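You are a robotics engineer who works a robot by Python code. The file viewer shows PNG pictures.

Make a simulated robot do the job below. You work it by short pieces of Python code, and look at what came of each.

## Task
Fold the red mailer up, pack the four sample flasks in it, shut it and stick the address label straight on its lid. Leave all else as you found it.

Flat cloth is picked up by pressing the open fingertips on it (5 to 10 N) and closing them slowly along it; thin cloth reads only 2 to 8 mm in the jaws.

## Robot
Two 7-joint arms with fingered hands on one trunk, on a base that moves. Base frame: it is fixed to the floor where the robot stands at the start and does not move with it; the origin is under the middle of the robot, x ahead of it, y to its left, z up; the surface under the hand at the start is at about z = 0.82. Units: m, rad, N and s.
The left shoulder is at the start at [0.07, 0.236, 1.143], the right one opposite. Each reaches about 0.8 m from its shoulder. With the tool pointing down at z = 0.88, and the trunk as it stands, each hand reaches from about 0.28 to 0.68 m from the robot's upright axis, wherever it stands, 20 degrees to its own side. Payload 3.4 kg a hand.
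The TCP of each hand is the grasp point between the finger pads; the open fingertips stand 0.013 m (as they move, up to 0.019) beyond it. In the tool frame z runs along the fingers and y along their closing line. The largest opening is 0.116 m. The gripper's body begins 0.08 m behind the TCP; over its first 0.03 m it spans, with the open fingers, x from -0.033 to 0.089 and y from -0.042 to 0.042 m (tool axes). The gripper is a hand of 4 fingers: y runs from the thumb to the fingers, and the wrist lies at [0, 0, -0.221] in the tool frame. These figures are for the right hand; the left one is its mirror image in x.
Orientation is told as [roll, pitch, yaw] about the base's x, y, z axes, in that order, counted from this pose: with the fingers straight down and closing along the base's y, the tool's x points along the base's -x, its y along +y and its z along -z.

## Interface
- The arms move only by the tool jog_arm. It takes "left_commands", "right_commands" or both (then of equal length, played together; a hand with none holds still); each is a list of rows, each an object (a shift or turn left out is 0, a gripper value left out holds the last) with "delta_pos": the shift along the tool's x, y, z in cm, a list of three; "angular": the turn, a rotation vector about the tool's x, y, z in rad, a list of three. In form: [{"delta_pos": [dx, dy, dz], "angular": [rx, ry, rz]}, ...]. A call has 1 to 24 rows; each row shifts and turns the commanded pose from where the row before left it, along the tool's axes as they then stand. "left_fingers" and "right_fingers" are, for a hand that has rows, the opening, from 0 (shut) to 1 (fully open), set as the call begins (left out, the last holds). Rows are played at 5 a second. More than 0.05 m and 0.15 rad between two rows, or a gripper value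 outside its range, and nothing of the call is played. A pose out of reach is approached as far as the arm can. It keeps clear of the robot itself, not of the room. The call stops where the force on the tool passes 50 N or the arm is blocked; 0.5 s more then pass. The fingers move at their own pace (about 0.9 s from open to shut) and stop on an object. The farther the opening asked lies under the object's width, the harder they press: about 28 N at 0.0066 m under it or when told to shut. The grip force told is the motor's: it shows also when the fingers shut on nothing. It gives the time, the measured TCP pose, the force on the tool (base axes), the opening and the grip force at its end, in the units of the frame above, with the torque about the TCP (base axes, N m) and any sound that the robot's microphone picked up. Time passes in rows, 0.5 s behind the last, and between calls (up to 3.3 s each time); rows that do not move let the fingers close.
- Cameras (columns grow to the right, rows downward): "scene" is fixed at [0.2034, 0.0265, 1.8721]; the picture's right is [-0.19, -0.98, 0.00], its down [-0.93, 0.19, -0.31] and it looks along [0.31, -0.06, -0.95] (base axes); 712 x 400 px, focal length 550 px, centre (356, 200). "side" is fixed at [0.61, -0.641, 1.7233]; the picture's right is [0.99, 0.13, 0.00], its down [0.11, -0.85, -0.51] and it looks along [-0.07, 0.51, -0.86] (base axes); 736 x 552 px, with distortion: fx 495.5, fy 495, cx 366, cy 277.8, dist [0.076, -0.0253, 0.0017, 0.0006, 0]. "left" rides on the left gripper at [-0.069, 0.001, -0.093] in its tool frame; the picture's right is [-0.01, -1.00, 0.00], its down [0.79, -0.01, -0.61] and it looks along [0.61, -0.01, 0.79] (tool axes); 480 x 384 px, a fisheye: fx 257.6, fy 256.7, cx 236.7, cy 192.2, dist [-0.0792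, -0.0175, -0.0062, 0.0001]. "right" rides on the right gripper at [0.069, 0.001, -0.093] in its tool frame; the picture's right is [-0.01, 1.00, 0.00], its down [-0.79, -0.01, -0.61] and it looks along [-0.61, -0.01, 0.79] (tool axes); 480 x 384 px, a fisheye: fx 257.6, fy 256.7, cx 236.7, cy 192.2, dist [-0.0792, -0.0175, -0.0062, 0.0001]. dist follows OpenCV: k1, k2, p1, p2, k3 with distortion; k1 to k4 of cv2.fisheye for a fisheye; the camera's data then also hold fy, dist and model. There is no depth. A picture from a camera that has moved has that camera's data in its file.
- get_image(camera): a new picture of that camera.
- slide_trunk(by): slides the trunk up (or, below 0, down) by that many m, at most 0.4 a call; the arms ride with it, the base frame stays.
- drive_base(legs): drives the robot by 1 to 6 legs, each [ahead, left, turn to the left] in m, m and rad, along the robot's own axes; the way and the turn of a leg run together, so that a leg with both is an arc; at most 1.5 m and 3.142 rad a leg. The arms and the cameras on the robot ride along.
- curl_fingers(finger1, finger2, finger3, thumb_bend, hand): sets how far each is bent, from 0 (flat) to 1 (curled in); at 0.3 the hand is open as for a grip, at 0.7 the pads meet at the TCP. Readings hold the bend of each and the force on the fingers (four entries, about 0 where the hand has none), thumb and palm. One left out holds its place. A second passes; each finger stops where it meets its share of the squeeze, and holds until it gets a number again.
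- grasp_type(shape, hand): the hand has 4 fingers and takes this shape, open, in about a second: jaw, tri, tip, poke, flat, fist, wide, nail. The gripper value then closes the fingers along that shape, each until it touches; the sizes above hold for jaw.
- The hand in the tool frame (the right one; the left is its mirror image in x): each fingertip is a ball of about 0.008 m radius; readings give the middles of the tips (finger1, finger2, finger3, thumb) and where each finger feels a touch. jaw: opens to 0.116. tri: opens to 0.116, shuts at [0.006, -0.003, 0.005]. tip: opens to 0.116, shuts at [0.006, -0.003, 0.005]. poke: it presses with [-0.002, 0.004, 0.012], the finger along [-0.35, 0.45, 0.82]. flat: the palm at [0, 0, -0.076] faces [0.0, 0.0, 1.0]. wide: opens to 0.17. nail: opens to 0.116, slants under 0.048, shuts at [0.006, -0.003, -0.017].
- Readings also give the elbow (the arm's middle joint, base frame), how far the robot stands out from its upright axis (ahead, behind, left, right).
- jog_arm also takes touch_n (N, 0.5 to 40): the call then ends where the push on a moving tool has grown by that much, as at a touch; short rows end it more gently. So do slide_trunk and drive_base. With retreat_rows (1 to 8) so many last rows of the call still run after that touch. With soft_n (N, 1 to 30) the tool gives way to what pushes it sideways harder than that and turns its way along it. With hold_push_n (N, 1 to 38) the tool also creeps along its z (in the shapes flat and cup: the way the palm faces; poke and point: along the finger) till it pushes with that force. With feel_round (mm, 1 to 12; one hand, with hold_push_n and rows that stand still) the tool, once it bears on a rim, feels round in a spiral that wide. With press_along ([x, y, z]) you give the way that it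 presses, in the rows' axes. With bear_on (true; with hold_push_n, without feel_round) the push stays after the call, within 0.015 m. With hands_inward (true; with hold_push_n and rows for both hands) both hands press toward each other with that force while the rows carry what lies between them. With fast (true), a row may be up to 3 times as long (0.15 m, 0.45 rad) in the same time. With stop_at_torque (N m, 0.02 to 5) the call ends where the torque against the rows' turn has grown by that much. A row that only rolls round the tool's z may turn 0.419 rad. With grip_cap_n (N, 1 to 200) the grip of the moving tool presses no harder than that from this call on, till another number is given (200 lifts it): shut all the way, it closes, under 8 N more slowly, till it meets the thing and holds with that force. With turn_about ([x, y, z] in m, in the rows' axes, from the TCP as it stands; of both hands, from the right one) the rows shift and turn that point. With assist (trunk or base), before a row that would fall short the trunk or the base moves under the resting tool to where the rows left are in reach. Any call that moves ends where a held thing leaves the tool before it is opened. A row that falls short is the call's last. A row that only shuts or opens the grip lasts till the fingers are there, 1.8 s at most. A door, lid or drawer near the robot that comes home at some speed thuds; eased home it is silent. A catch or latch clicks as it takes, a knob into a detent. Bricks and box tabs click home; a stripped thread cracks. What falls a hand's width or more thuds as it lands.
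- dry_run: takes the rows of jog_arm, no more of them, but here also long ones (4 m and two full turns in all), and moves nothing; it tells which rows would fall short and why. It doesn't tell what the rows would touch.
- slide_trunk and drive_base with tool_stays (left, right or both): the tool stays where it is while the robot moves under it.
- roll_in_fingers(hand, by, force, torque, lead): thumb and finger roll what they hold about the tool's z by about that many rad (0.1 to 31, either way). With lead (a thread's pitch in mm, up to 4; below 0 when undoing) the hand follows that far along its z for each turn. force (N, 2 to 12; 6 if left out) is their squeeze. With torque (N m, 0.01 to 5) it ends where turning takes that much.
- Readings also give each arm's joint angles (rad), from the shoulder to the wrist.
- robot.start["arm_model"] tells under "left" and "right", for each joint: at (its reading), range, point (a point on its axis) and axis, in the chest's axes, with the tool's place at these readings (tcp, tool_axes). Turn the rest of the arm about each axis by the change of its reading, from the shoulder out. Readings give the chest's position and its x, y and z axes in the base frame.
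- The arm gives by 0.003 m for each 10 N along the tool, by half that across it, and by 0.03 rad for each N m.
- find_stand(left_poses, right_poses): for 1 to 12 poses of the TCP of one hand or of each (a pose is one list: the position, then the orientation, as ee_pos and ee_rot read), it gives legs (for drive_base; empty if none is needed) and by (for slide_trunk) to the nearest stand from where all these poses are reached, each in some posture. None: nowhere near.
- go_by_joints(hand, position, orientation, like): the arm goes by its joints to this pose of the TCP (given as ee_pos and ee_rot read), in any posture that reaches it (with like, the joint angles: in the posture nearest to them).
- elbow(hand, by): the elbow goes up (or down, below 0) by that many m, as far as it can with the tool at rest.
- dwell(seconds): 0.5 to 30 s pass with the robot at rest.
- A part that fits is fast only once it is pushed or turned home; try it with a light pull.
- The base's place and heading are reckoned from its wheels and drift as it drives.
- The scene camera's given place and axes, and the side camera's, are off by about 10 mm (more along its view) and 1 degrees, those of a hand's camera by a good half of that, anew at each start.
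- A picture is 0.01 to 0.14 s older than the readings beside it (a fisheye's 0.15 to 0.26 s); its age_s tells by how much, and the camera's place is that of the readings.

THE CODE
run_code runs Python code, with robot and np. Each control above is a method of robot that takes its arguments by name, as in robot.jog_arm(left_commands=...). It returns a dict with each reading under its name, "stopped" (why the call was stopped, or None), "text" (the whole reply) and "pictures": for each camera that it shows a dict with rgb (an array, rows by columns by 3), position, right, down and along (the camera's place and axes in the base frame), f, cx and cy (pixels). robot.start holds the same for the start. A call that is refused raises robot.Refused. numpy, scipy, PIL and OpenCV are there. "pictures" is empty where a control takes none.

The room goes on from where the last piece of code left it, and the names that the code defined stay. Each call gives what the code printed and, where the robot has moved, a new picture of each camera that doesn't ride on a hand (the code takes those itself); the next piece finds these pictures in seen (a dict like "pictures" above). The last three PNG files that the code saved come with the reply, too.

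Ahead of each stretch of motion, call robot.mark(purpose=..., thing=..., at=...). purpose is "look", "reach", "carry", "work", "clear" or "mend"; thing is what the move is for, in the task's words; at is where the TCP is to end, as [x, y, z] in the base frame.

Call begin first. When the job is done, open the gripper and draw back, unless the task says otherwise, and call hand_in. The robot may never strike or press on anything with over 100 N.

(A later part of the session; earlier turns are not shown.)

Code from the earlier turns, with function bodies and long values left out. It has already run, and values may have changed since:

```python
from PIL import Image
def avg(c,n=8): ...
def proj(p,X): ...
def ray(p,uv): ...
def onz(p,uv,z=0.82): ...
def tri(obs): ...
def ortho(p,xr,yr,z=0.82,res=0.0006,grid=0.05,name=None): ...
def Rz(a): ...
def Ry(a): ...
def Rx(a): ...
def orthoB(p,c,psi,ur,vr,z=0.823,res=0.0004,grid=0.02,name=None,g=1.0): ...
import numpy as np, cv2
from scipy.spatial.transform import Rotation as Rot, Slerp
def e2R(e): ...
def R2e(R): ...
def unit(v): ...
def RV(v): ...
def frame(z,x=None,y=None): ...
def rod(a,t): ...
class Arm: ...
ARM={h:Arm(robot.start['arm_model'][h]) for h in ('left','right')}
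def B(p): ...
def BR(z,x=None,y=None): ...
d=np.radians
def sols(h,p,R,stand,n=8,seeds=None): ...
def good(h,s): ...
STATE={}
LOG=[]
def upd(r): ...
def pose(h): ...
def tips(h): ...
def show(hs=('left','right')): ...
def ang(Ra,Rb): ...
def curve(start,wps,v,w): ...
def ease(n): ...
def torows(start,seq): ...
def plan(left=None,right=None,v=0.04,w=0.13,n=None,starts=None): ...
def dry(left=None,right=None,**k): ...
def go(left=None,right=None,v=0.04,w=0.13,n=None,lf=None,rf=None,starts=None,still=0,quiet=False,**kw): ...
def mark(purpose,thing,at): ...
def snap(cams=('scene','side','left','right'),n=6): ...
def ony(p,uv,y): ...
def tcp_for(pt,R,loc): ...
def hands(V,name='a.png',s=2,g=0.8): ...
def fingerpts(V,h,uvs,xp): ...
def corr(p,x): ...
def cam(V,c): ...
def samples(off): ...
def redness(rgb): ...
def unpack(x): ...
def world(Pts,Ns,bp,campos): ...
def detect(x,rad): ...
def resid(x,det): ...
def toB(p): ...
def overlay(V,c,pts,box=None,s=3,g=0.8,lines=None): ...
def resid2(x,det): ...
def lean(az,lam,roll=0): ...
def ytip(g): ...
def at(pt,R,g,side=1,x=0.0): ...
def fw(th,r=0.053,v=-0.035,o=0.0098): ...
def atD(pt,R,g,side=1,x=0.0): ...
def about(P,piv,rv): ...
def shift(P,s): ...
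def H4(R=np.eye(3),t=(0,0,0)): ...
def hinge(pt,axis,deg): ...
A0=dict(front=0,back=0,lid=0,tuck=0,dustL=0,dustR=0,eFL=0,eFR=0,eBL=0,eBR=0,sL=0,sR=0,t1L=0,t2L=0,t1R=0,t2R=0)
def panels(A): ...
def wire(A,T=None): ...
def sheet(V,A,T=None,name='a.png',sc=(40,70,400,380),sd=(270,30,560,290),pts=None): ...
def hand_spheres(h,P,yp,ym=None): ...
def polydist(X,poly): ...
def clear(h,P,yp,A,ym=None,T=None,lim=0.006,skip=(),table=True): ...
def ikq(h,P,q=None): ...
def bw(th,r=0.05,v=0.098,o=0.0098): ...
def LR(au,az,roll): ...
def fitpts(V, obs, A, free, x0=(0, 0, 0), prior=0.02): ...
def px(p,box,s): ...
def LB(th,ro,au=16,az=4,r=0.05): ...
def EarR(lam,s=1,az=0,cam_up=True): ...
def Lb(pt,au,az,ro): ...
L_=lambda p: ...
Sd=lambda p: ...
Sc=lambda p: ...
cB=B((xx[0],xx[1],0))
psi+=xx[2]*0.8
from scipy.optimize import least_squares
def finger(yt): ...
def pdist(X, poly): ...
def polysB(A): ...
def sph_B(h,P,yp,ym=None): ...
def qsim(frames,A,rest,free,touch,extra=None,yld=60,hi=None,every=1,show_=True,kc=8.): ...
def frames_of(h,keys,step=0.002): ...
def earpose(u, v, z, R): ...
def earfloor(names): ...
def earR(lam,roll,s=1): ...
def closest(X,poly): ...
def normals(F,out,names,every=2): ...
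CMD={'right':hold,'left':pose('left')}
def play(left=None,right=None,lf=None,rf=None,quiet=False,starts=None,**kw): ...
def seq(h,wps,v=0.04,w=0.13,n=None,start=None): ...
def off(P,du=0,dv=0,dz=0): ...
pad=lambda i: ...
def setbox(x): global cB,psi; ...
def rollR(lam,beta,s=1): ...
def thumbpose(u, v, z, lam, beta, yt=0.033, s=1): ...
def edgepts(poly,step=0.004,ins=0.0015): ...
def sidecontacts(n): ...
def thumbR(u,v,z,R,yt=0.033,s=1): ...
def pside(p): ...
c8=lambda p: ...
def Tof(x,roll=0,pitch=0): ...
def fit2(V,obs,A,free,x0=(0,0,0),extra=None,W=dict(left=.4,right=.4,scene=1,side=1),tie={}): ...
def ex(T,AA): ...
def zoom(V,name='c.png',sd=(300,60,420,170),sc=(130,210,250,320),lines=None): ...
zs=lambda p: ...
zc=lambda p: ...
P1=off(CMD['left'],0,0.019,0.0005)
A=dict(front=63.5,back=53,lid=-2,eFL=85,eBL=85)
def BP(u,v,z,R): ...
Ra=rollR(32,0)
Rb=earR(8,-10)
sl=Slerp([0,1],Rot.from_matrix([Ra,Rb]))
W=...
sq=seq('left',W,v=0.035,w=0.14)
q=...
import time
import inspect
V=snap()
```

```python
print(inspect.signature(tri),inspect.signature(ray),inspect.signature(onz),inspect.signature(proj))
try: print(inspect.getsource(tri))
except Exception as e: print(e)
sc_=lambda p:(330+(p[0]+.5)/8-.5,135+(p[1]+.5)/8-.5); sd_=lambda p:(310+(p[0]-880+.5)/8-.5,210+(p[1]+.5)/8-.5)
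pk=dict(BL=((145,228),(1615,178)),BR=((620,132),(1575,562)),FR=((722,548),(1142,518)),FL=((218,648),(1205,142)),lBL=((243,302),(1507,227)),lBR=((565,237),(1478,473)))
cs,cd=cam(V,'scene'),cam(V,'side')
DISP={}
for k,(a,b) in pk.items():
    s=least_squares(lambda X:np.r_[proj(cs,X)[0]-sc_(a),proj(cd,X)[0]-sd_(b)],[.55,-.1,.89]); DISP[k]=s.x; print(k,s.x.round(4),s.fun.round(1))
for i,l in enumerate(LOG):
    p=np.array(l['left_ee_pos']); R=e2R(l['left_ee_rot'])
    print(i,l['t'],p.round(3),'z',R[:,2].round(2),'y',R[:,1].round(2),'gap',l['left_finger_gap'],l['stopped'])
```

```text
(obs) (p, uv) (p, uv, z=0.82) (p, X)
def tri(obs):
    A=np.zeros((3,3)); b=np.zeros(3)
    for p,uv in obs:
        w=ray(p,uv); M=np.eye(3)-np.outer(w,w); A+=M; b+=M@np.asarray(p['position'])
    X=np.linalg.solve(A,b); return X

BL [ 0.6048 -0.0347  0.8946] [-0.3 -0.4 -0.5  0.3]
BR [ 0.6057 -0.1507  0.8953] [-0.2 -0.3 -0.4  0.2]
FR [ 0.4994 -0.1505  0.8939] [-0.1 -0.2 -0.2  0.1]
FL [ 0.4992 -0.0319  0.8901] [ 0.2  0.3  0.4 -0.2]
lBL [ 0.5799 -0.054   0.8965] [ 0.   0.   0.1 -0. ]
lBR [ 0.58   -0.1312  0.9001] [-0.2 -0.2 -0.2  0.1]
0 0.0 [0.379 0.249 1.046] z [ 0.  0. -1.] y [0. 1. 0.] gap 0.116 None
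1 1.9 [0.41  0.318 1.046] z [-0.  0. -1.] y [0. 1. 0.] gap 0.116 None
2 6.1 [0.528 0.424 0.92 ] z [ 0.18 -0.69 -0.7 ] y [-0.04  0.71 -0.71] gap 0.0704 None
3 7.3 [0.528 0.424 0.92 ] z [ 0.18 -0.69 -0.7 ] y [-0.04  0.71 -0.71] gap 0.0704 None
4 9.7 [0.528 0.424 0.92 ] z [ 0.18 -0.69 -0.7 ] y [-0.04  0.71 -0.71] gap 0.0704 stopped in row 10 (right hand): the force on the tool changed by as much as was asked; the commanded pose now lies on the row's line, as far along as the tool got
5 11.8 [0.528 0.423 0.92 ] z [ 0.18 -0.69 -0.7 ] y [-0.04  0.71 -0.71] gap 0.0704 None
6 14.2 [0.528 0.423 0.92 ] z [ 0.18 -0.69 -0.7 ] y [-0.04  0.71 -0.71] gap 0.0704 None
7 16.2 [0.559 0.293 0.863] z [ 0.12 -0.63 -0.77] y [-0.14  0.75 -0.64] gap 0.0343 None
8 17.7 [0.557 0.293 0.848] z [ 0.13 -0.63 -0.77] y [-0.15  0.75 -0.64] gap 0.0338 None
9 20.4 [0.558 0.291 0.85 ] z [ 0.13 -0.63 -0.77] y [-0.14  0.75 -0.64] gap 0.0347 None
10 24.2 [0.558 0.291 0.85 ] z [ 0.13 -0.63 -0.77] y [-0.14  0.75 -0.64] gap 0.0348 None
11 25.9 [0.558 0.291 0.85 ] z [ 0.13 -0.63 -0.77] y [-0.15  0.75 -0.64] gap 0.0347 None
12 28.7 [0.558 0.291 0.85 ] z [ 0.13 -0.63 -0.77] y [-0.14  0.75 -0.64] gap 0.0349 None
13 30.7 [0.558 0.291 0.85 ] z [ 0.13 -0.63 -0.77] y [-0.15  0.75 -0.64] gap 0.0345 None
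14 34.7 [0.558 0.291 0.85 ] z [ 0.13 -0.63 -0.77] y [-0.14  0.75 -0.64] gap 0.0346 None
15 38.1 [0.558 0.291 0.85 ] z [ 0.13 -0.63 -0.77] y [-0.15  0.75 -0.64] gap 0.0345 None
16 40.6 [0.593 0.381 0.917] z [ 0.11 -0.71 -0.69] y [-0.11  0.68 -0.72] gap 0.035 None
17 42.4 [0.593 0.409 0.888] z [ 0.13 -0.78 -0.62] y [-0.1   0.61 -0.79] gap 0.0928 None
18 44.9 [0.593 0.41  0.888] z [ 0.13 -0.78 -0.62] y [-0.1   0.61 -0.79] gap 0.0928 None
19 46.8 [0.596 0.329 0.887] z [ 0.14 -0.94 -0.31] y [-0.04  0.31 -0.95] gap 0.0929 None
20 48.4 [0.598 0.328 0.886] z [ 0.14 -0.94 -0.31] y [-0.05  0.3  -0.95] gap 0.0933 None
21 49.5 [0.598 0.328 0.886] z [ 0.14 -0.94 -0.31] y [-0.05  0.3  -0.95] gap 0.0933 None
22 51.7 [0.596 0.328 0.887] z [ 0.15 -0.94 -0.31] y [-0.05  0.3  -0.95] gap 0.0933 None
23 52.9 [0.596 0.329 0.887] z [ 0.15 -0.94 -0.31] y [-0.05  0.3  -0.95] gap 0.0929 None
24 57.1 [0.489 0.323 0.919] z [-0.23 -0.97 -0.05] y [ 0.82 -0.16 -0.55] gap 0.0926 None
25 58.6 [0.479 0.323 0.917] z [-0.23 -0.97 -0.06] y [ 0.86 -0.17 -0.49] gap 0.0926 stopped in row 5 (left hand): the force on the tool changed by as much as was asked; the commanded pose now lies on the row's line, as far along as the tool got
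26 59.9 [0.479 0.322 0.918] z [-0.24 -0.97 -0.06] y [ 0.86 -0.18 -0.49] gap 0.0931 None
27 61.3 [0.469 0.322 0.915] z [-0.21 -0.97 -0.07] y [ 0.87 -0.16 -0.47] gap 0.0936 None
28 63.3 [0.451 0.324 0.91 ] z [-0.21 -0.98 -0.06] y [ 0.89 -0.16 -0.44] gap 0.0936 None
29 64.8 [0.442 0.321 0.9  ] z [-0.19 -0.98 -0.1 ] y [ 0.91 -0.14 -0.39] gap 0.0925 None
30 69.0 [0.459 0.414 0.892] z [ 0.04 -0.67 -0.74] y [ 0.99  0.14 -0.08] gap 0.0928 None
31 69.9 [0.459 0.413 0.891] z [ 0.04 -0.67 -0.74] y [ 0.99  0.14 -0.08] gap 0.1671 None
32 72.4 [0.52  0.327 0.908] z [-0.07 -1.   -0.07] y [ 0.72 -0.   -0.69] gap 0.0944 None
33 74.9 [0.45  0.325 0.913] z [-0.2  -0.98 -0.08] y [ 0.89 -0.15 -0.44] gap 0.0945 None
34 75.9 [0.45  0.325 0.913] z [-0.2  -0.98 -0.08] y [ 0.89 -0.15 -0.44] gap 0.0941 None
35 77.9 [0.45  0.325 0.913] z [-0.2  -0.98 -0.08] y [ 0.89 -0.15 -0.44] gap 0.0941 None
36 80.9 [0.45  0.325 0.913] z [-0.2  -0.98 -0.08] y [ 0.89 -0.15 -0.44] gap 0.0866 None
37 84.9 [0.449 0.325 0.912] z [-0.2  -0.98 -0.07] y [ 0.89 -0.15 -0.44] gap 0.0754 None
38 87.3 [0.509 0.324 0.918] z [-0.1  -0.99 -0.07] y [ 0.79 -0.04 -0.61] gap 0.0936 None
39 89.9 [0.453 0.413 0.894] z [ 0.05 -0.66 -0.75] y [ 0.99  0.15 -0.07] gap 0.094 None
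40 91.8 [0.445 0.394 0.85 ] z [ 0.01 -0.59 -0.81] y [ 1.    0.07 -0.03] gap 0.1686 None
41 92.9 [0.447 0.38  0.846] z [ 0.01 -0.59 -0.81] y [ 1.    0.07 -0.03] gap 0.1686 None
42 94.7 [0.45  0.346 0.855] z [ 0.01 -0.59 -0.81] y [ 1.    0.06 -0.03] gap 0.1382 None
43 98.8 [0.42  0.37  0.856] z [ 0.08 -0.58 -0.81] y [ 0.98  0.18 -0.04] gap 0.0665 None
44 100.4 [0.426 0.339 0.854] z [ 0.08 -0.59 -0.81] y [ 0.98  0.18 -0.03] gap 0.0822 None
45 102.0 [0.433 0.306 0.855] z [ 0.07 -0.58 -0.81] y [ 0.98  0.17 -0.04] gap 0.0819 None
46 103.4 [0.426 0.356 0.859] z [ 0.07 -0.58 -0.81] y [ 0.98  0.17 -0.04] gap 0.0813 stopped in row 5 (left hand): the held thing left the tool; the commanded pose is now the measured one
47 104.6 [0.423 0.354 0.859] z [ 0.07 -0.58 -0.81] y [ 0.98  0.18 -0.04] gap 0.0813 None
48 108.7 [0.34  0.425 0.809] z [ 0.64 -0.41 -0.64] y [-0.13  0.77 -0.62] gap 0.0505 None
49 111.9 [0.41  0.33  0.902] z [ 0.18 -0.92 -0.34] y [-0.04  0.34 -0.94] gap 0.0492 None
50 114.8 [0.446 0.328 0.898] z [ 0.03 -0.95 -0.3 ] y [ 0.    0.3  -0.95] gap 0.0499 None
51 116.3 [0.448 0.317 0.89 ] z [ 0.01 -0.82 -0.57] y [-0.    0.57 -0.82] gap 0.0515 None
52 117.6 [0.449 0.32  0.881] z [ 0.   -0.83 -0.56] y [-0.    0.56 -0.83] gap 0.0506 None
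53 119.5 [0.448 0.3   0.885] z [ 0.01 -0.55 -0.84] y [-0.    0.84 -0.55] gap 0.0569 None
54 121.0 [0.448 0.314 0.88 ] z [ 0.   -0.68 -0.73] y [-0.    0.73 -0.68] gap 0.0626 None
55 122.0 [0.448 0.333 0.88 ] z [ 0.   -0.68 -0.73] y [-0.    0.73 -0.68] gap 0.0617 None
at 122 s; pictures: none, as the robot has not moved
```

```python
src='''
def boxdist(X,lo,hi): return np.linalg.norm(np.maximum(np.maximum(np.array(lo)-X,X-np.array(hi)),0),axis=1)
OBST={'disp':((0.497,-0.153,0.82),(0.607,-0.031,0.896)),'label':((0.452,-0.135,0.885),(0.5,-0.045,0.899))}
def clear2(h,P,yp,A,ym=None,T=None,lim=0.006,skip=(),table=True):
    s=clear(h,P,yp,A,ym,T,lim,skip,table); X,r,N=hand_spheres(h,P,yp,ym)
    for k,(lo,hi) in OBST.items():
        dd=boxdist(X,lo,hi)-r
        if dd.min()<max(lim,0.015): s+=' %s-%s:%.0f'%(N[dd.argmin()],k.upper(),1000*dd.min())
    return s
def hh(PL,yl,PR,yr):
    X,r,N=hand_spheres('left',PL,yl); Y,s,M=hand_spheres('right',PR,yr)
    D=np.linalg.norm(X[:,None]-Y[None],axis=2)-r[:,None]-s[None]; i,j=np.unravel_index(D.argmin(),D.shape)
    return '%s/%s:%.0f'%(N[i],M[j],1000*D[i,j])
def chk(h,S,yp,A,T=None,lim=0.006,skip=(),q=None,other=None,yo=0.03,every=1):
    for i,P in enumerate(S):
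        q,e,el,wr=ikq(h,P,q)
        if i%every and i!=len(S)-1: continue
        o=''
        if other is not None:
            Q=other[min(i,len(other)-1)]; o=hh(P,yp,Q,yo) if h=='left' else hh(Q,yo,P,yp)
        print(i,toB(P[0]).round(3),'e%.0f'%(1000*e),'j4 %.2f j6 %.2f j7 %.2f'%(q[3],q[5],q[6]),'el',el[1].round(2),'|',clear2(h,P,yp,A,T=T,lim=lim,skip=skip),'|',o)
    return q
def blend(Ra,Rb,t): return Slerp([0,1],Rot.from_matrix([Ra,Rb]))(t).as_matrix()
def outR(lam,roll): return earR(lam,roll,-1)@RV([0,0,np.pi])   # right hand, closing along u, camera outward
'''
open('/workdir/runs/start0/lib7.py','w').write(src); exec(src)
print(ARM['left'].lim, ARM['right'].lim)
Rf=earR(4,-3); R0=CMD['left'][1]
print(toB(CMD['left'][0]), np.degrees(ang(R0,Rf)))
W1=[BP(-0.013,0.165,0.075,blend(R0,Rf,0.05)),BP(-0.02,0.19,0.125,blend(R0,Rf,0.25)),BP(-0.03,0.175,0.165,blend(R0,Rf,0.45))]
W2=[BP(-0.055,0.10,0.16,blend(R0,Rf,0.8)),BP(-0.088,0.052,0.10,Rf),BP(-0.086,0.05,0.036,Rf)]
s1=seq('left',W1,v=0.03); s2=seq('left',W2,v=0.03,start=s1[-1])
for sl,t in((58,15),(70,18)):
    AA={**A,'sL':sl,'t1L':t,'t2L':t,'eFL':77,'eBL':77}
    print(sl); q=chk('left',s1+s2,0.036,AA,other=[pose('right')],yo=0.06)
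```

```text
[[-1.15192  2.96706]
 [-0.40143  2.56563]
 [-2.56563  2.56563]
 [ 0.03491  2.51327]
 [-2.86234  2.86234]
 [-2.00713  2.00713]
 [-3.00197  3.00197]] [[-1.15192  2.96706]
 [-0.40143  2.56563]
 [-2.56563  2.56563]
 [ 0.03491  2.51327]
 [-2.86234  2.86234]
 [-2.00713  2.00713]
 [-3.00197  3.00197]]
[-0.01404438  0.12217656  0.05576383] 97.65822646603564
58
0 [-0.013  0.141  0.062] e0 j4 1.76 j6 1.15 j7 -1.54 el 0.57 | f3p-t2L:-4 thp-t2L:-3 | f3t/block:110
1 [-0.013  0.164  0.074] e0 j4 1.71 j6 1.24 j7 -1.60 el 0.57 | f3d-t2L:-9 f3t-t2L:2 thd-t2L:-8 tht-t2L:4 | f3t/block:132
2 [-0.014  0.177  0.091] e0 j4 1.69 j6 1.33 j7 -1.67 el 0.57 | f3d-t2L:-2 f3t-t2L:-6 thd-t2L:-9 tht-t2L:-6 | f3t/block:147
3 [-0.017  0.187  0.11 ] e0 j4 1.69 j6 1.42 j7 -1.73 el 0.57 | f3t-t2L:5 tht-t2L:-2 | f3t/block:158
4 [-0.021  0.19   0.128] e0 j4 1.71 j6 1.49 j7 -1.78 el 0.57 |  | tht/block:162
5 [-0.024  0.188  0.143] e0 j4 1.74 j6 1.55 j7 -1.83 el 0.57 |  | tht/wrist:161
6 [-0.028  0.181  0.157] e0 j4 1.78 j6 1.59 j7 -1.86 el 0.57 |  | tht/wrist:150
7 [-0.03   0.175  0.165] e0 j4 1.81 j6 1.61 j7 -1.88 el 0.57 |  | tht/wrist:141
8 [-0.031  0.166  0.165] e0 j4 1.85 j6 1.60 j7 -1.90 el 0.57 |  | tht/wrist:132
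9 [-0.035  0.151  0.164] e0 j4 1.91 j6 1.59 j7 -1.93 el 0.57 |  | thd/wrist:116
10 [-0.04   0.136  0.164] e0 j4 1.98 j6 1.58 j7 -1.95 el 0.57 |  | thd/wrist:100
11 [-0.046  0.121  0.162] e0 j4 2.05 j6 1.57 j7 -1.97 el 0.56 |  | thd/wrist:83
12 [-0.053  0.105  0.161] e0 j4 2.12 j6 1.56 j7 -1.98 el 0.56 |  | thp/wrist:67
13 [-0.062  0.088  0.154] e0 j4 2.20 j6 1.53 j7 -1.98 el 0.56 |  | thp/wrist:49
14 [-0.077  0.067  0.134] e0 j4 2.31 j6 1.48 j7 -1.96 el 0.56 |  | cam/wrist:12
15 [-0.087  0.053  0.108] e0 j4 2.39 j6 1.43 j7 -1.95 el 0.55 |  | cam/wrist:-24
16 [-0.088  0.051  0.083] e0 j4 2.40 j6 1.38 j7 -1.94 el 0.55 |  | cam/wrist:-28
17 [-0.087  0.05   0.054] e0 j4 2.38 j6 1.32 j7 -1.93 el 0.55 |  | cam/wrist:-14
18 [-0.086  0.05   0.036] e0 j4 2.36 j6 1.28 j7 -1.93 el 0.55 |  | cam/wrist:-14
70
0 [-0.013  0.141  0.062] e0 j4 1.76 j6 1.15 j7 -1.54 el 0.57 | f3d-t2L:-8 f3t-t2L:5 thd-t2L:-9 thp-t2L:6 tht-t2L:6 | f3t/block:110
1 [-0.013  0.164  0.074] e0 j4 1.71 j6 1.24 j7 -1.60 el 0.57 | f3t-t2L:2 tht-t2L:-0 | f3t/block:132
2 [-0.014  0.177  0.091] e0 j4 1.69 j6 1.33 j7 -1.67 el 0.57 |  | f3t/block:147
3 [-0.017  0.187  0.11 ] e0 j4 1.69 j6 1.42 j7 -1.73 el 0.57 |  | f3t/block:158
4 [-0.021  0.19   0.128] e0 j4 1.71 j6 1.49 j7 -1.78 el 0.57 |  | tht/block:162
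5 [-0.024  0.188  0.143] e0 j4 1.74 j6 1.55 j7 -1.83 el 0.57 |  | tht/wrist:161
6 [-0.028  0.181  0.157] e0 j4 1.78 j6 1.59 j7 -1.86 el 0.57 |  | tht/wrist:150
7 [-0.03   0.175  0.165] e0 j4 1.81 j6 1.61 j7 -1.88 el 0.57 |  | tht/wrist:141
8 [-0.031  0.166  0.165] e0 j4 1.85 j6 1.60 j7 -1.90 el 0.57 |  | tht/wrist:132
9 [-0.035  0.151  0.164] e0 j4 1.91 j6 1.59 j7 -1.93 el 0.57 |  | thd/wrist:116
10 [-0.04   0.136  0.164] e0 j4 1.98 j6 1.58 j7 -1.95 el 0.57 |  | thd/wrist:100
11 [-0.046  0.121  0.162] e0 j4 2.05 j6 1.57 j7 -1.97 el 0.56 |  | thd/wrist:83
12 [-0.053  0.105  0.161] e0 j4 2.12 j6 1.56 j7 -1.98 el 0.56 |  | thp/wrist:67
13 [-0.062  0.088  0.154] e0 j4 2.20 j6 1.53 j7 -1.98 el 0.56 |  | thp/wrist:49
14 [-0.077  0.067  0.134] e0 j4 2.31 j6 1.48 j7 -1.96 el 0.56 |  | cam/wrist:12
15 [-0.087  0.053  0.108] e0 j4 2.39 j6 1.43 j7 -1.95 el 0.55 |  | cam/wrist:-24
16 [-0.088  0.051  0.083] e0 j4 2.40 j6 1.38 j7 -1.94 el 0.55 |  | cam/wrist:-28
17 [-0.087  0.05   0.054] e0 j4 2.38 j6 1.32 j7 -1.93 el 0.55 |  | cam/wrist:-14
18 [-0.086  0.05   0.036] e0 j4 2.36 j6 1.28 j7 -1.93 el 0.55 |  | cam/wrist:-14
at 122 s; pictures: none, as the robot has not moved
```

```python
cB0,psi0=cB.copy(),psi
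cN,psiN=np.array([0.482,0.29,cB[2]]),d(-7)
cB,psi=cN,psiN; RW=BP(-0.037,-0.215,0.12,outR(35,0)); cB,psi=cB0,psi0
print(RW[0], outR(35,0)[:,0])
CMD['right']=pose('right'); p,R=CMD['right']
W=[BP(-0.013,0.172,0.075,blend(R0,Rf,0.05)),BP(-0.02,0.197,0.125,blend(R0,Rf,0.25)),BP(-0.03,0.175,0.168,blend(R0,Rf,0.48)),BP(-0.055,0.10,0.16,blend(R0,Rf,0.8)),BP(-0.086,0.052,0.10,Rf)]
sL_=seq('left',W,v=0.03)
sR_=[CMD['right']]*6+seq('right',[(p-0.06*R[:,2],R),(p-0.108*R[:,2]+[0.005,-0.015,0],blend(R,RW[1],0.25)),RW],n=len(sL_)-6)
AA={**A,'sL':60,'t1L':15,'t2L':15,'eFL':77,'eBL':77}
print(len(sL_),len(sR_))
chk('left',sL_,0.04,AA,other=sR_,yo=0.06); chk('right',sR_,0.06,AA,lim=0.012)
r=robot.dry_run(left_commands=torows(CMD['left'],sL_),right_commands=torows(CMD['right'],sR_)); print(r['text'][:600])
```

```text
[0.41907388 0.08111174 0.943     ] [ 0.00163812 -0.81915041 -0.57357644]
16 16
0 [-0.013  0.142  0.061] e0 j4 1.76 j6 1.14 j7 -1.55 el 0.57 | f3d-t2L:3 f3p-t2L:-7 thd-t2L:4 thp-t2L:-6 | f3t/block:108
1 [-0.013  0.167  0.071] e0 j4 1.70 j6 1.24 j7 -1.61 el 0.57 | f3d-t2L:-9 f3t-t2L:-2 thd-t2L:-9 tht-t2L:1 | f3t/block:133
2 [-0.014  0.182  0.086] e0 j4 1.67 j6 1.33 j7 -1.67 el 0.57 | f3d-t2L:4 f3t-t2L:-2 thd-t2L:-2 tht-t2L:-7 | f3t/block:148
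3 [-0.017  0.192  0.106] e0 j4 1.67 j6 1.42 j7 -1.74 el 0.57 | tht-t2L:2 | f3t/block:160
4 [-0.02   0.197  0.124] e0 j4 1.68 j6 1.49 j7 -1.79 el 0.57 |  | tht/block:166
5 [-0.023  0.194  0.141] e0 j4 1.71 j6 1.55 j7 -1.83 el 0.57 |  | tht/wrist:164
6 [-0.026  0.187  0.158] e0 j4 1.75 j6 1.59 j7 -1.86 el 0.57 |  | tht/block:156
7 [-0.029  0.177  0.168] e0 j4 1.80 j6 1.62 j7 -1.90 el 0.57 |  | tht/block:143
8 [-0.033  0.166  0.168] e0 j4 1.87 j6 1.62 j7 -1.94 el 0.57 |  | tht/block:134
9 [-0.038  0.15   0.167] e0 j4 1.94 j6 1.60 j7 -1.96 el 0.57 |  | tht/block:135
10 [-0.044  0.131  0.165] e0 j4 2.02 j6 1.59 j7 -1.97 el 0.57 |  | thd/block:136
11 [-0.05   0.112  0.162] e0 j4 2.09 j6 1.57 j7 -1.98 el 0.56 |  | thd/block:139
12 [-0.058  0.095  0.158] e0 j4 2.17 j6 1.55 j7 -1.99 el 0.56 |  | cam/block:123
13 [-0.067  0.078  0.142] e0 j4 2.25 j6 1.50 j7 -1.99 el 0.56 |  | cam/block:110
14 [-0.079  0.062  0.117] e0 j4 2.34 j6 1.45 j7 -1.97 el 0.55 |  | cam/block:105
15 [-0.086  0.052  0.1  ] e0 j4 2.39 j6 1.42 j7 -1.96 el 0.55 |  | cam/f2d:94
0 [-0.057 -0.05  -0.009] e0 j4 1.71 j6 1.34 j7 1.82 el -0.13 | f3d-floor:6 f3t-floor:-4 thd-floor:6 tht-floor:-4 block-front:10 f1p-front:-4 f2p-front:-2 palm-front:2 f3d-table:9 f3t-table:-1 thd-table:9 tht-table:-1 | 
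1 [-0.057 -0.05  -0.009] e0 j4 1.71 j6 1.34 j7 1.82 el -0.13 | f3d-floor:6 f3t-floor:-4 thd-floor:6 tht-floor:-4 block-front:10 f1p-front:-4 f2p-front:-2 palm-front:2 f3d-table:9 f3t-table:-1 thd-table:9 tht-table:-1 | 
2 [-0.057 -0.05  -0.009] e0 j4 1.71 j6 1.34 j7 1.82 el -0.13 | f3d-floor:6 f3t-floor:-4 thd-floor:6 tht-floor:-4 block-front:10 f1p-front:-4 f2p-front:-2 palm-front:2 f3d-table:9 f3t-table:-1 thd-table:9 tht-table:-1 | 
3 [-0.057 -0.05  -0.009] e0 j4 1.71 j6 1.34 j7 1.82 el -0.13 | f3d-floor:6 f3t-floor:-4 thd-floor:6 tht-floor:-4 block-front:10 f1p-front:-4 f2p-front:-2 palm-front:2 f3d-table:9 f3t-table:-1 thd-table:9 tht-table:-1 | 
4 [-0.057 -0.05  -0.009] e0 j4 1.71 j6 1.34 j7 1.82 el -0.13 | f3d-floor:6 f3t-floor:-4 thd-floor:6 tht-floor:-4 block-front:10 f1p-front:-4 f2p-front:-2 palm-front:2 f3d-table:9 f3t-table:-1 thd-table:9 tht-table:-1 | 
5 [-0.057 -0.05  -0.009] e0 j4 1.71 j6 1.34 j7 1.82 el -0.13 | f3d-floor:6 f3t-floor:-4 thd-floor:6 tht-floor:-4 block-front:10 f1p-front:-4 f2p-front:-2 palm-front:2 f3d-table:9 f3t-table:-1 thd-table:9 tht-table:-1 | 
6 [-0.063 -0.05   0.008] e0 j4 1.75 j6 1.37 j7 1.83 el -0.13 | f1p-front:7 f2p-front:9 | 
7 [-0.072 -0.05   0.036] e0 j4 1.81 j6 1.42 j7 1.84 el -0.13 |  | 
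8 [-0.079 -0.053  0.064] e0 j4 1.88 j6 1.43 j7 1.85 el -0.15 |  | 
9 [-0.084 -0.064  0.091] e0 j4 1.98 j6 1.41 j7 1.86 el -0.18 |  | 
10 [-0.084 -0.074  0.1  ] e0 j4 2.06 j6 1.35 j7 1.84 el -0.21 |  | 
11 [-0.081 -0.085  0.108] e0 j4 2.11 j6 1.28 j7 1.81 el -0.24 |  | 
12 [-0.075 -0.097  0.114] e0 j4 2.15 j6 1.21 j7 1.75 el -0.27 |  | 
13 [-0.065 -0.109  0.118] e0 j4 2.17 j6 1.13 j7 1.67 el -0.3 |  | 
14 [-0.052 -0.123  0.12 ] e0 j4 2.16 j6 1.05 j7 1.56 el -0.32 |  | 
15 [-0.043 -0.131  0.12 ] e0 j4 2.14 j6 1.01 j7 1.47 el -0.34 |  | 
every row is in reach
left fingertips at the last pose, as now bent (base frame): [[0.415, 0.245, 0.923], [0.415, 0.283, 0.92], [0.336, 0.283, 0.916], [0.338, 0.245, 0.919]]
right fingertips at the last pose, as now bent (base frame): [[0.36, 0.075, 0.924], [0.364, 0.107, 0.945], [0.483, 0.092, 0.94], [0.479, 0.061, 0.918]]
at 122 s; pictures: scene, side
```

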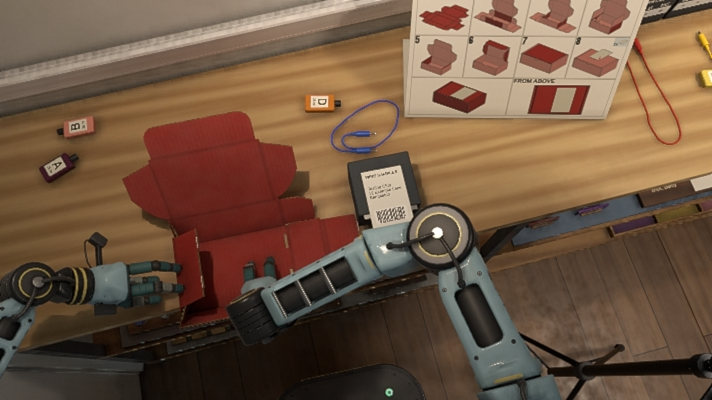

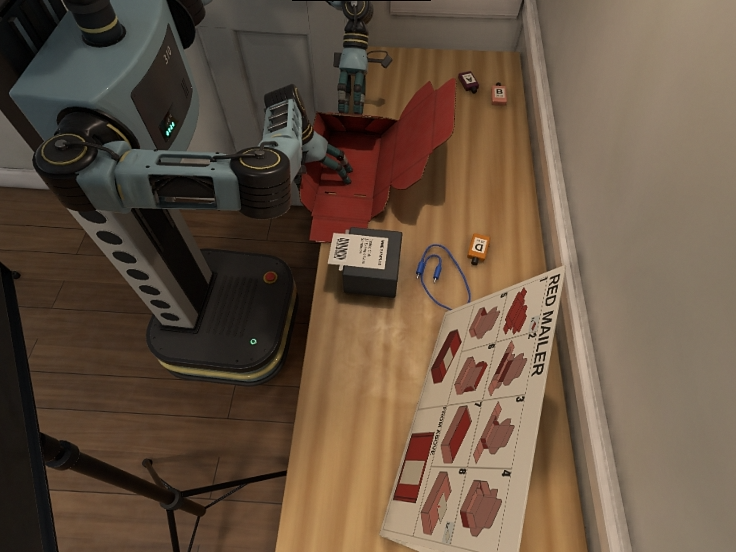

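```python
mark('reach','red mailer (front wall)',sL_[-1][0])
r=play(left=sL_,right=sR_)
CMD['right']=pose('right')
V=snap(); AA={**A,'sL':60,'t1L':15,'t2L':15,'eFL':77,'eBL':77}; sheet(V,AA)
```

```text
16 rows
t 126.5 stopped None base [0.0315, 0.0673, -0.003] chest [0.0339, 0.068, 1.1375]
  left pos [0.3769, 0.2648, 0.922] rot [0.051, -0.068, -1.576] F [-0.2, 0.4, -0.6] M [0.02, 0.0, 0.0] gap 0.0633 gf 0.1 ff [0.0, 0.1, 0.0, 0.0, 0.0, 0.0]
     q [1.843, 1.197, -1.829, 2.4, -1.532, 1.414, -1.953] elbow [0.2238, 0.5503, 1.1625]
  right pos [0.421, 0.0812, 0.9375] rot [0.05, -0.6, 1.416] F [0.0, -0.3, 0.5] M [0.03, 0.03, 0.06] gap 0.1047 gf 0.1 ff [0.1, 0.0, 0.0, 0.1, 0.1, 0.0]
     q [1.405, 0.754, -1.461, 2.117, -1.578, 1.033, 1.466] elbow [0.3181, -0.3377, 1.1034]
  > left joints allow a turn about the tool's z of: [1.047, -4.887]
  > right joints allow a turn about the tool's z of: [1.571, -4.363]
at 127 s; pictures: scene, side, a.png, h_a.png
```

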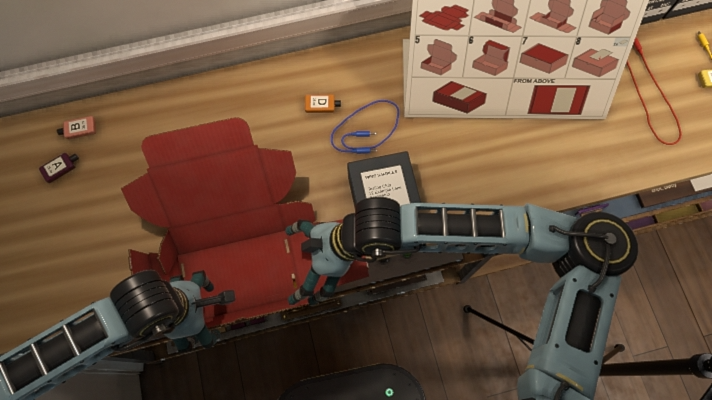

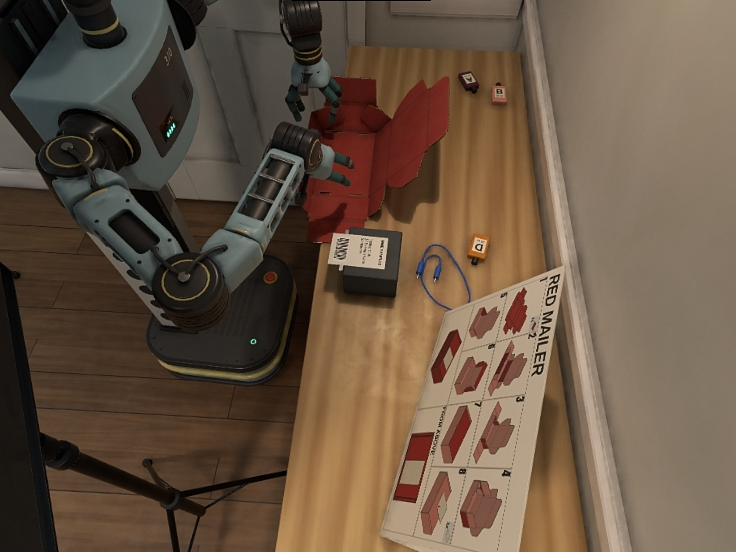

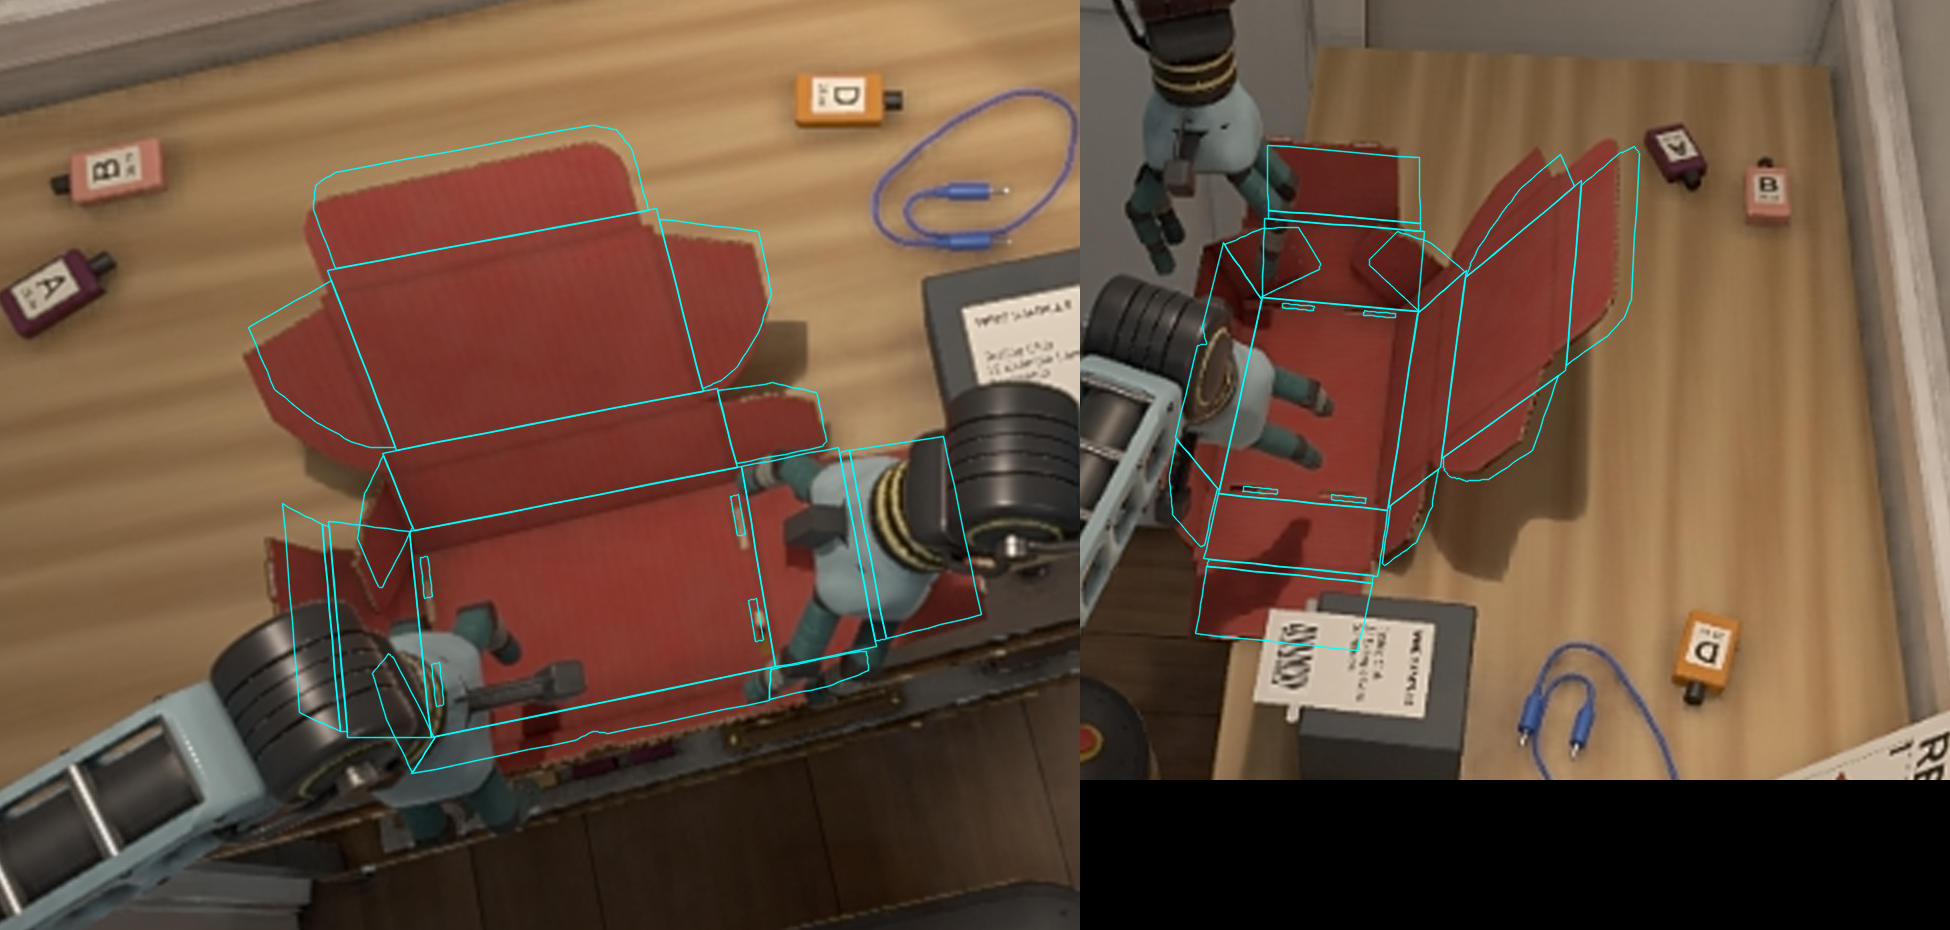

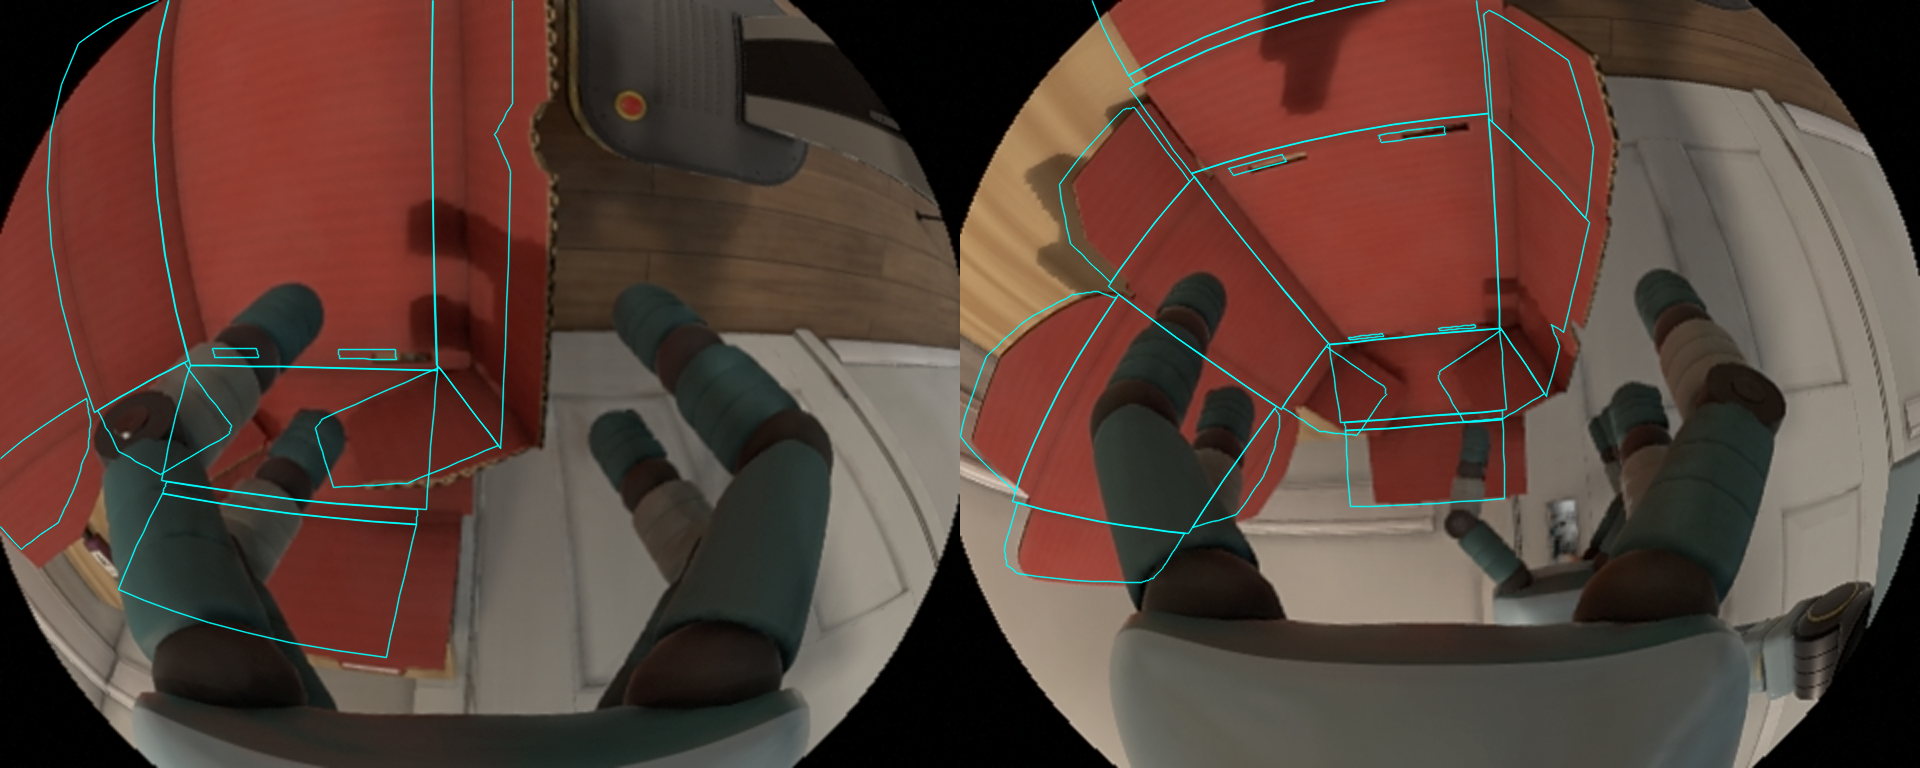

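```python
src='''
from scipy.ndimage import map_coordinates
def redness(rgb):
    f=cv2.GaussianBlur(rgb.astype(np.float32),(0,0),0.5); return (f[...,0]-f[...,1])/(f.sum(2)+12)
THR=dict(scene=0.2,side=0.2,left=0.21,right=0.21)
def faces(A,T,campos):
    o={}
    for n,(M,P) in panels(A).items():
        if n.startswith('slot'): continue
        W=T@M; Q=P@W[:3,:3].T+W[:3,3]; s=np.sign(W[:3,2]@(campos-Q.mean(0))); o[n]=(P+[0,0,s*0.0015],W)
    return o
def autofit(V,A,free,cams=('scene','side','left','right'),ks=(12,8,5,3,2.5,2.5),x0=(0,0,0),wt=dict(scene=1,side=1,left=.35,right=.35),skip=(),prior=0.02,name=None,fixpose=False):
    A={**A0,**A}; x=np.r_[x0,[A.get(k,0) for k in free]].astype(float); xp=x.copy()
    def mk(x):
        AA={**A,**dict(zip(free,x[3:]))}; return Tof(x if not fixpose else xp,AA.get('roll',0),AA.get('pitch',0)),AA
    C={c:cam(V,c) for c in cams}; RED={c:redness(C[c]['rgb']) for c in cams}
    for k in ks:
        T,AA=mk(x); obs=[]
        for c in cams:
            p=C[c]; cp=np.array(p['position']); F=faces(AA,T,cp); H,Wd=RED[c].shape; kk=k*(2 if c in('left','right') else 1); S=3
            m=np.zeros((H*S,Wd*S),np.uint8); E={}
            for n,(P,W) in F.items():
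                L=np.concatenate([np.linspace(a,b,max(2,int(np.linalg.norm(b-a)/0.004)),endpoint=False) for a,b in zip(P,np.roll(P,-1,0))])
                X=L@W[:3,:3].T+W[:3,3]; uv=proj(p,X); dirn=(X-cp)/np.linalg.norm(X-cp,axis=1)[:,None]; ok=dirn@np.array(p['along'])>0.35
                E[n]=(L,uv,ok)
                if ok.sum()>2 and np.abs(uv[ok]).max()<5e3: cv2.fillPoly(m,[((uv[ok]+.5)*S).round().astype(np.int32)],1)
            m=cv2.morphologyEx(m,cv2.MORPH_CLOSE,np.ones((5,5),np.uint8))
            for n,(L,uv,ok) in E.items():
                if n in skip: continue
                t=np.roll(uv,-1,0)-np.roll(uv,1,0); nr=np.c_[t[:,1],-t[:,0]]/(np.linalg.norm(t,axis=1)[:,None]+1e-9)
                ok=ok&(uv[:,0]>kk+2)&(uv[:,0]<Wd-kk-3)&(uv[:,1]>kk+2)&(uv[:,1]<H-kk-3)
                if c in('left','right'): ok&=np.hypot(uv[:,0]-237,uv[:,1]-192)<232
                for i in np.where(ok)[0]:
                    g=lambda s:m[int((uv[i,1]+s*nr[i,1]+.5)*S),int((uv[i,0]+s*nr[i,0]+.5)*S)]
                    a,b=g(1.3),g(-1.3)
                    if a==b: continue
                    nn=nr[i] if b else -nr[i]; ss=np.arange(-kk,kk+.01,.25); pr=map_coordinates(RED[c],[uv[i,1]+ss*nn[1],uv[i,0]+ss*nn[0]],order=1)-THR[c]
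                    j=np.where((pr[:-1]>0)&(pr[1:]<=0))[0]
                    if len(j)==0: continue
                    j=j[np.abs(ss[j]).argmin()]; s=ss[j]+.25*pr[j]/(pr[j]-pr[j+1]); obs.append((c,n,L[i],uv[i]+s*nn,nn))
        G={}
        for o in obs: G.setdefault((o[0],o[1]),[]).append(o[2:])
        G={k_:[np.array(z) for z in zip(*v)] for k_,v in G.items()}
        def f(x):
            T,AA=mk(x); Pn=panels(AA); r=[]
            for (c,n),(L,uv,nn) in G.items():
                W=T@Pn[n][0]; r.append(wt[c]*((proj(C[c],L@W[:3,:3].T+W[:3,3])-uv)*nn).sum(1))
            return np.r_[np.concatenate(r),prior*(x[3:]-xp[3:])]
        s=least_squares(f,x,x_scale=np.r_[.001,.001,.01,np.ones(len(free))],loss='cauchy',f_scale=max(0.5,k/5),max_nfev=12); x=s.x
    cnt={}
    for (c,n),v in G.items(): cnt[n]=cnt.get(n,0)+len(v[0])
    print('pose',x[:3].round(4),{k:round(float(v),1) for k,v in zip(free,x[3:])},'n',len(obs),'med',np.median(np.abs(s.fun)).round(2))
    T,AA=mk(x)
    if name: sheet(V,AA,T,name)
    return x,T,AA
'''
open('/workdir/runs/start0/lib8.py','w').write(src); exec(src)
t0=time.time()
x,T,AA=autofit(V,{**A,'sL':56,'t1L':15,'t2L':15,'eFL':77,'eBL':77},['front','back','lid','tuck','sL','t2L','eFL','eBL','eFR','eBR'],x0=(-0.014,0,0.03),name='a.png'); print(time.time()-t0)
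Image.fromarray(np.hstack([cv2.resize((np.clip(redness(cam(V,c)['rgb'])*2.5,0,1)*255).astype(np.uint8),(600,450)) for c in('scene','side','left')])).save('b.png')
```

```text
pose [-0.0128 -0.0013  0.0332] {'front': 65.1, 'back': 53.1, 'lid': -3.0, 'tuck': 1.0, 'sL': 58.8, 't2L': 7.3, 'eFL': 82.5, 'eBL': 73.8, 'eFR': -1.3, 'eBR': -5.0} n 1003 med 0.24
5.448155403137207
at 127 s; pictures: a.png, h_a.png, b.png
```

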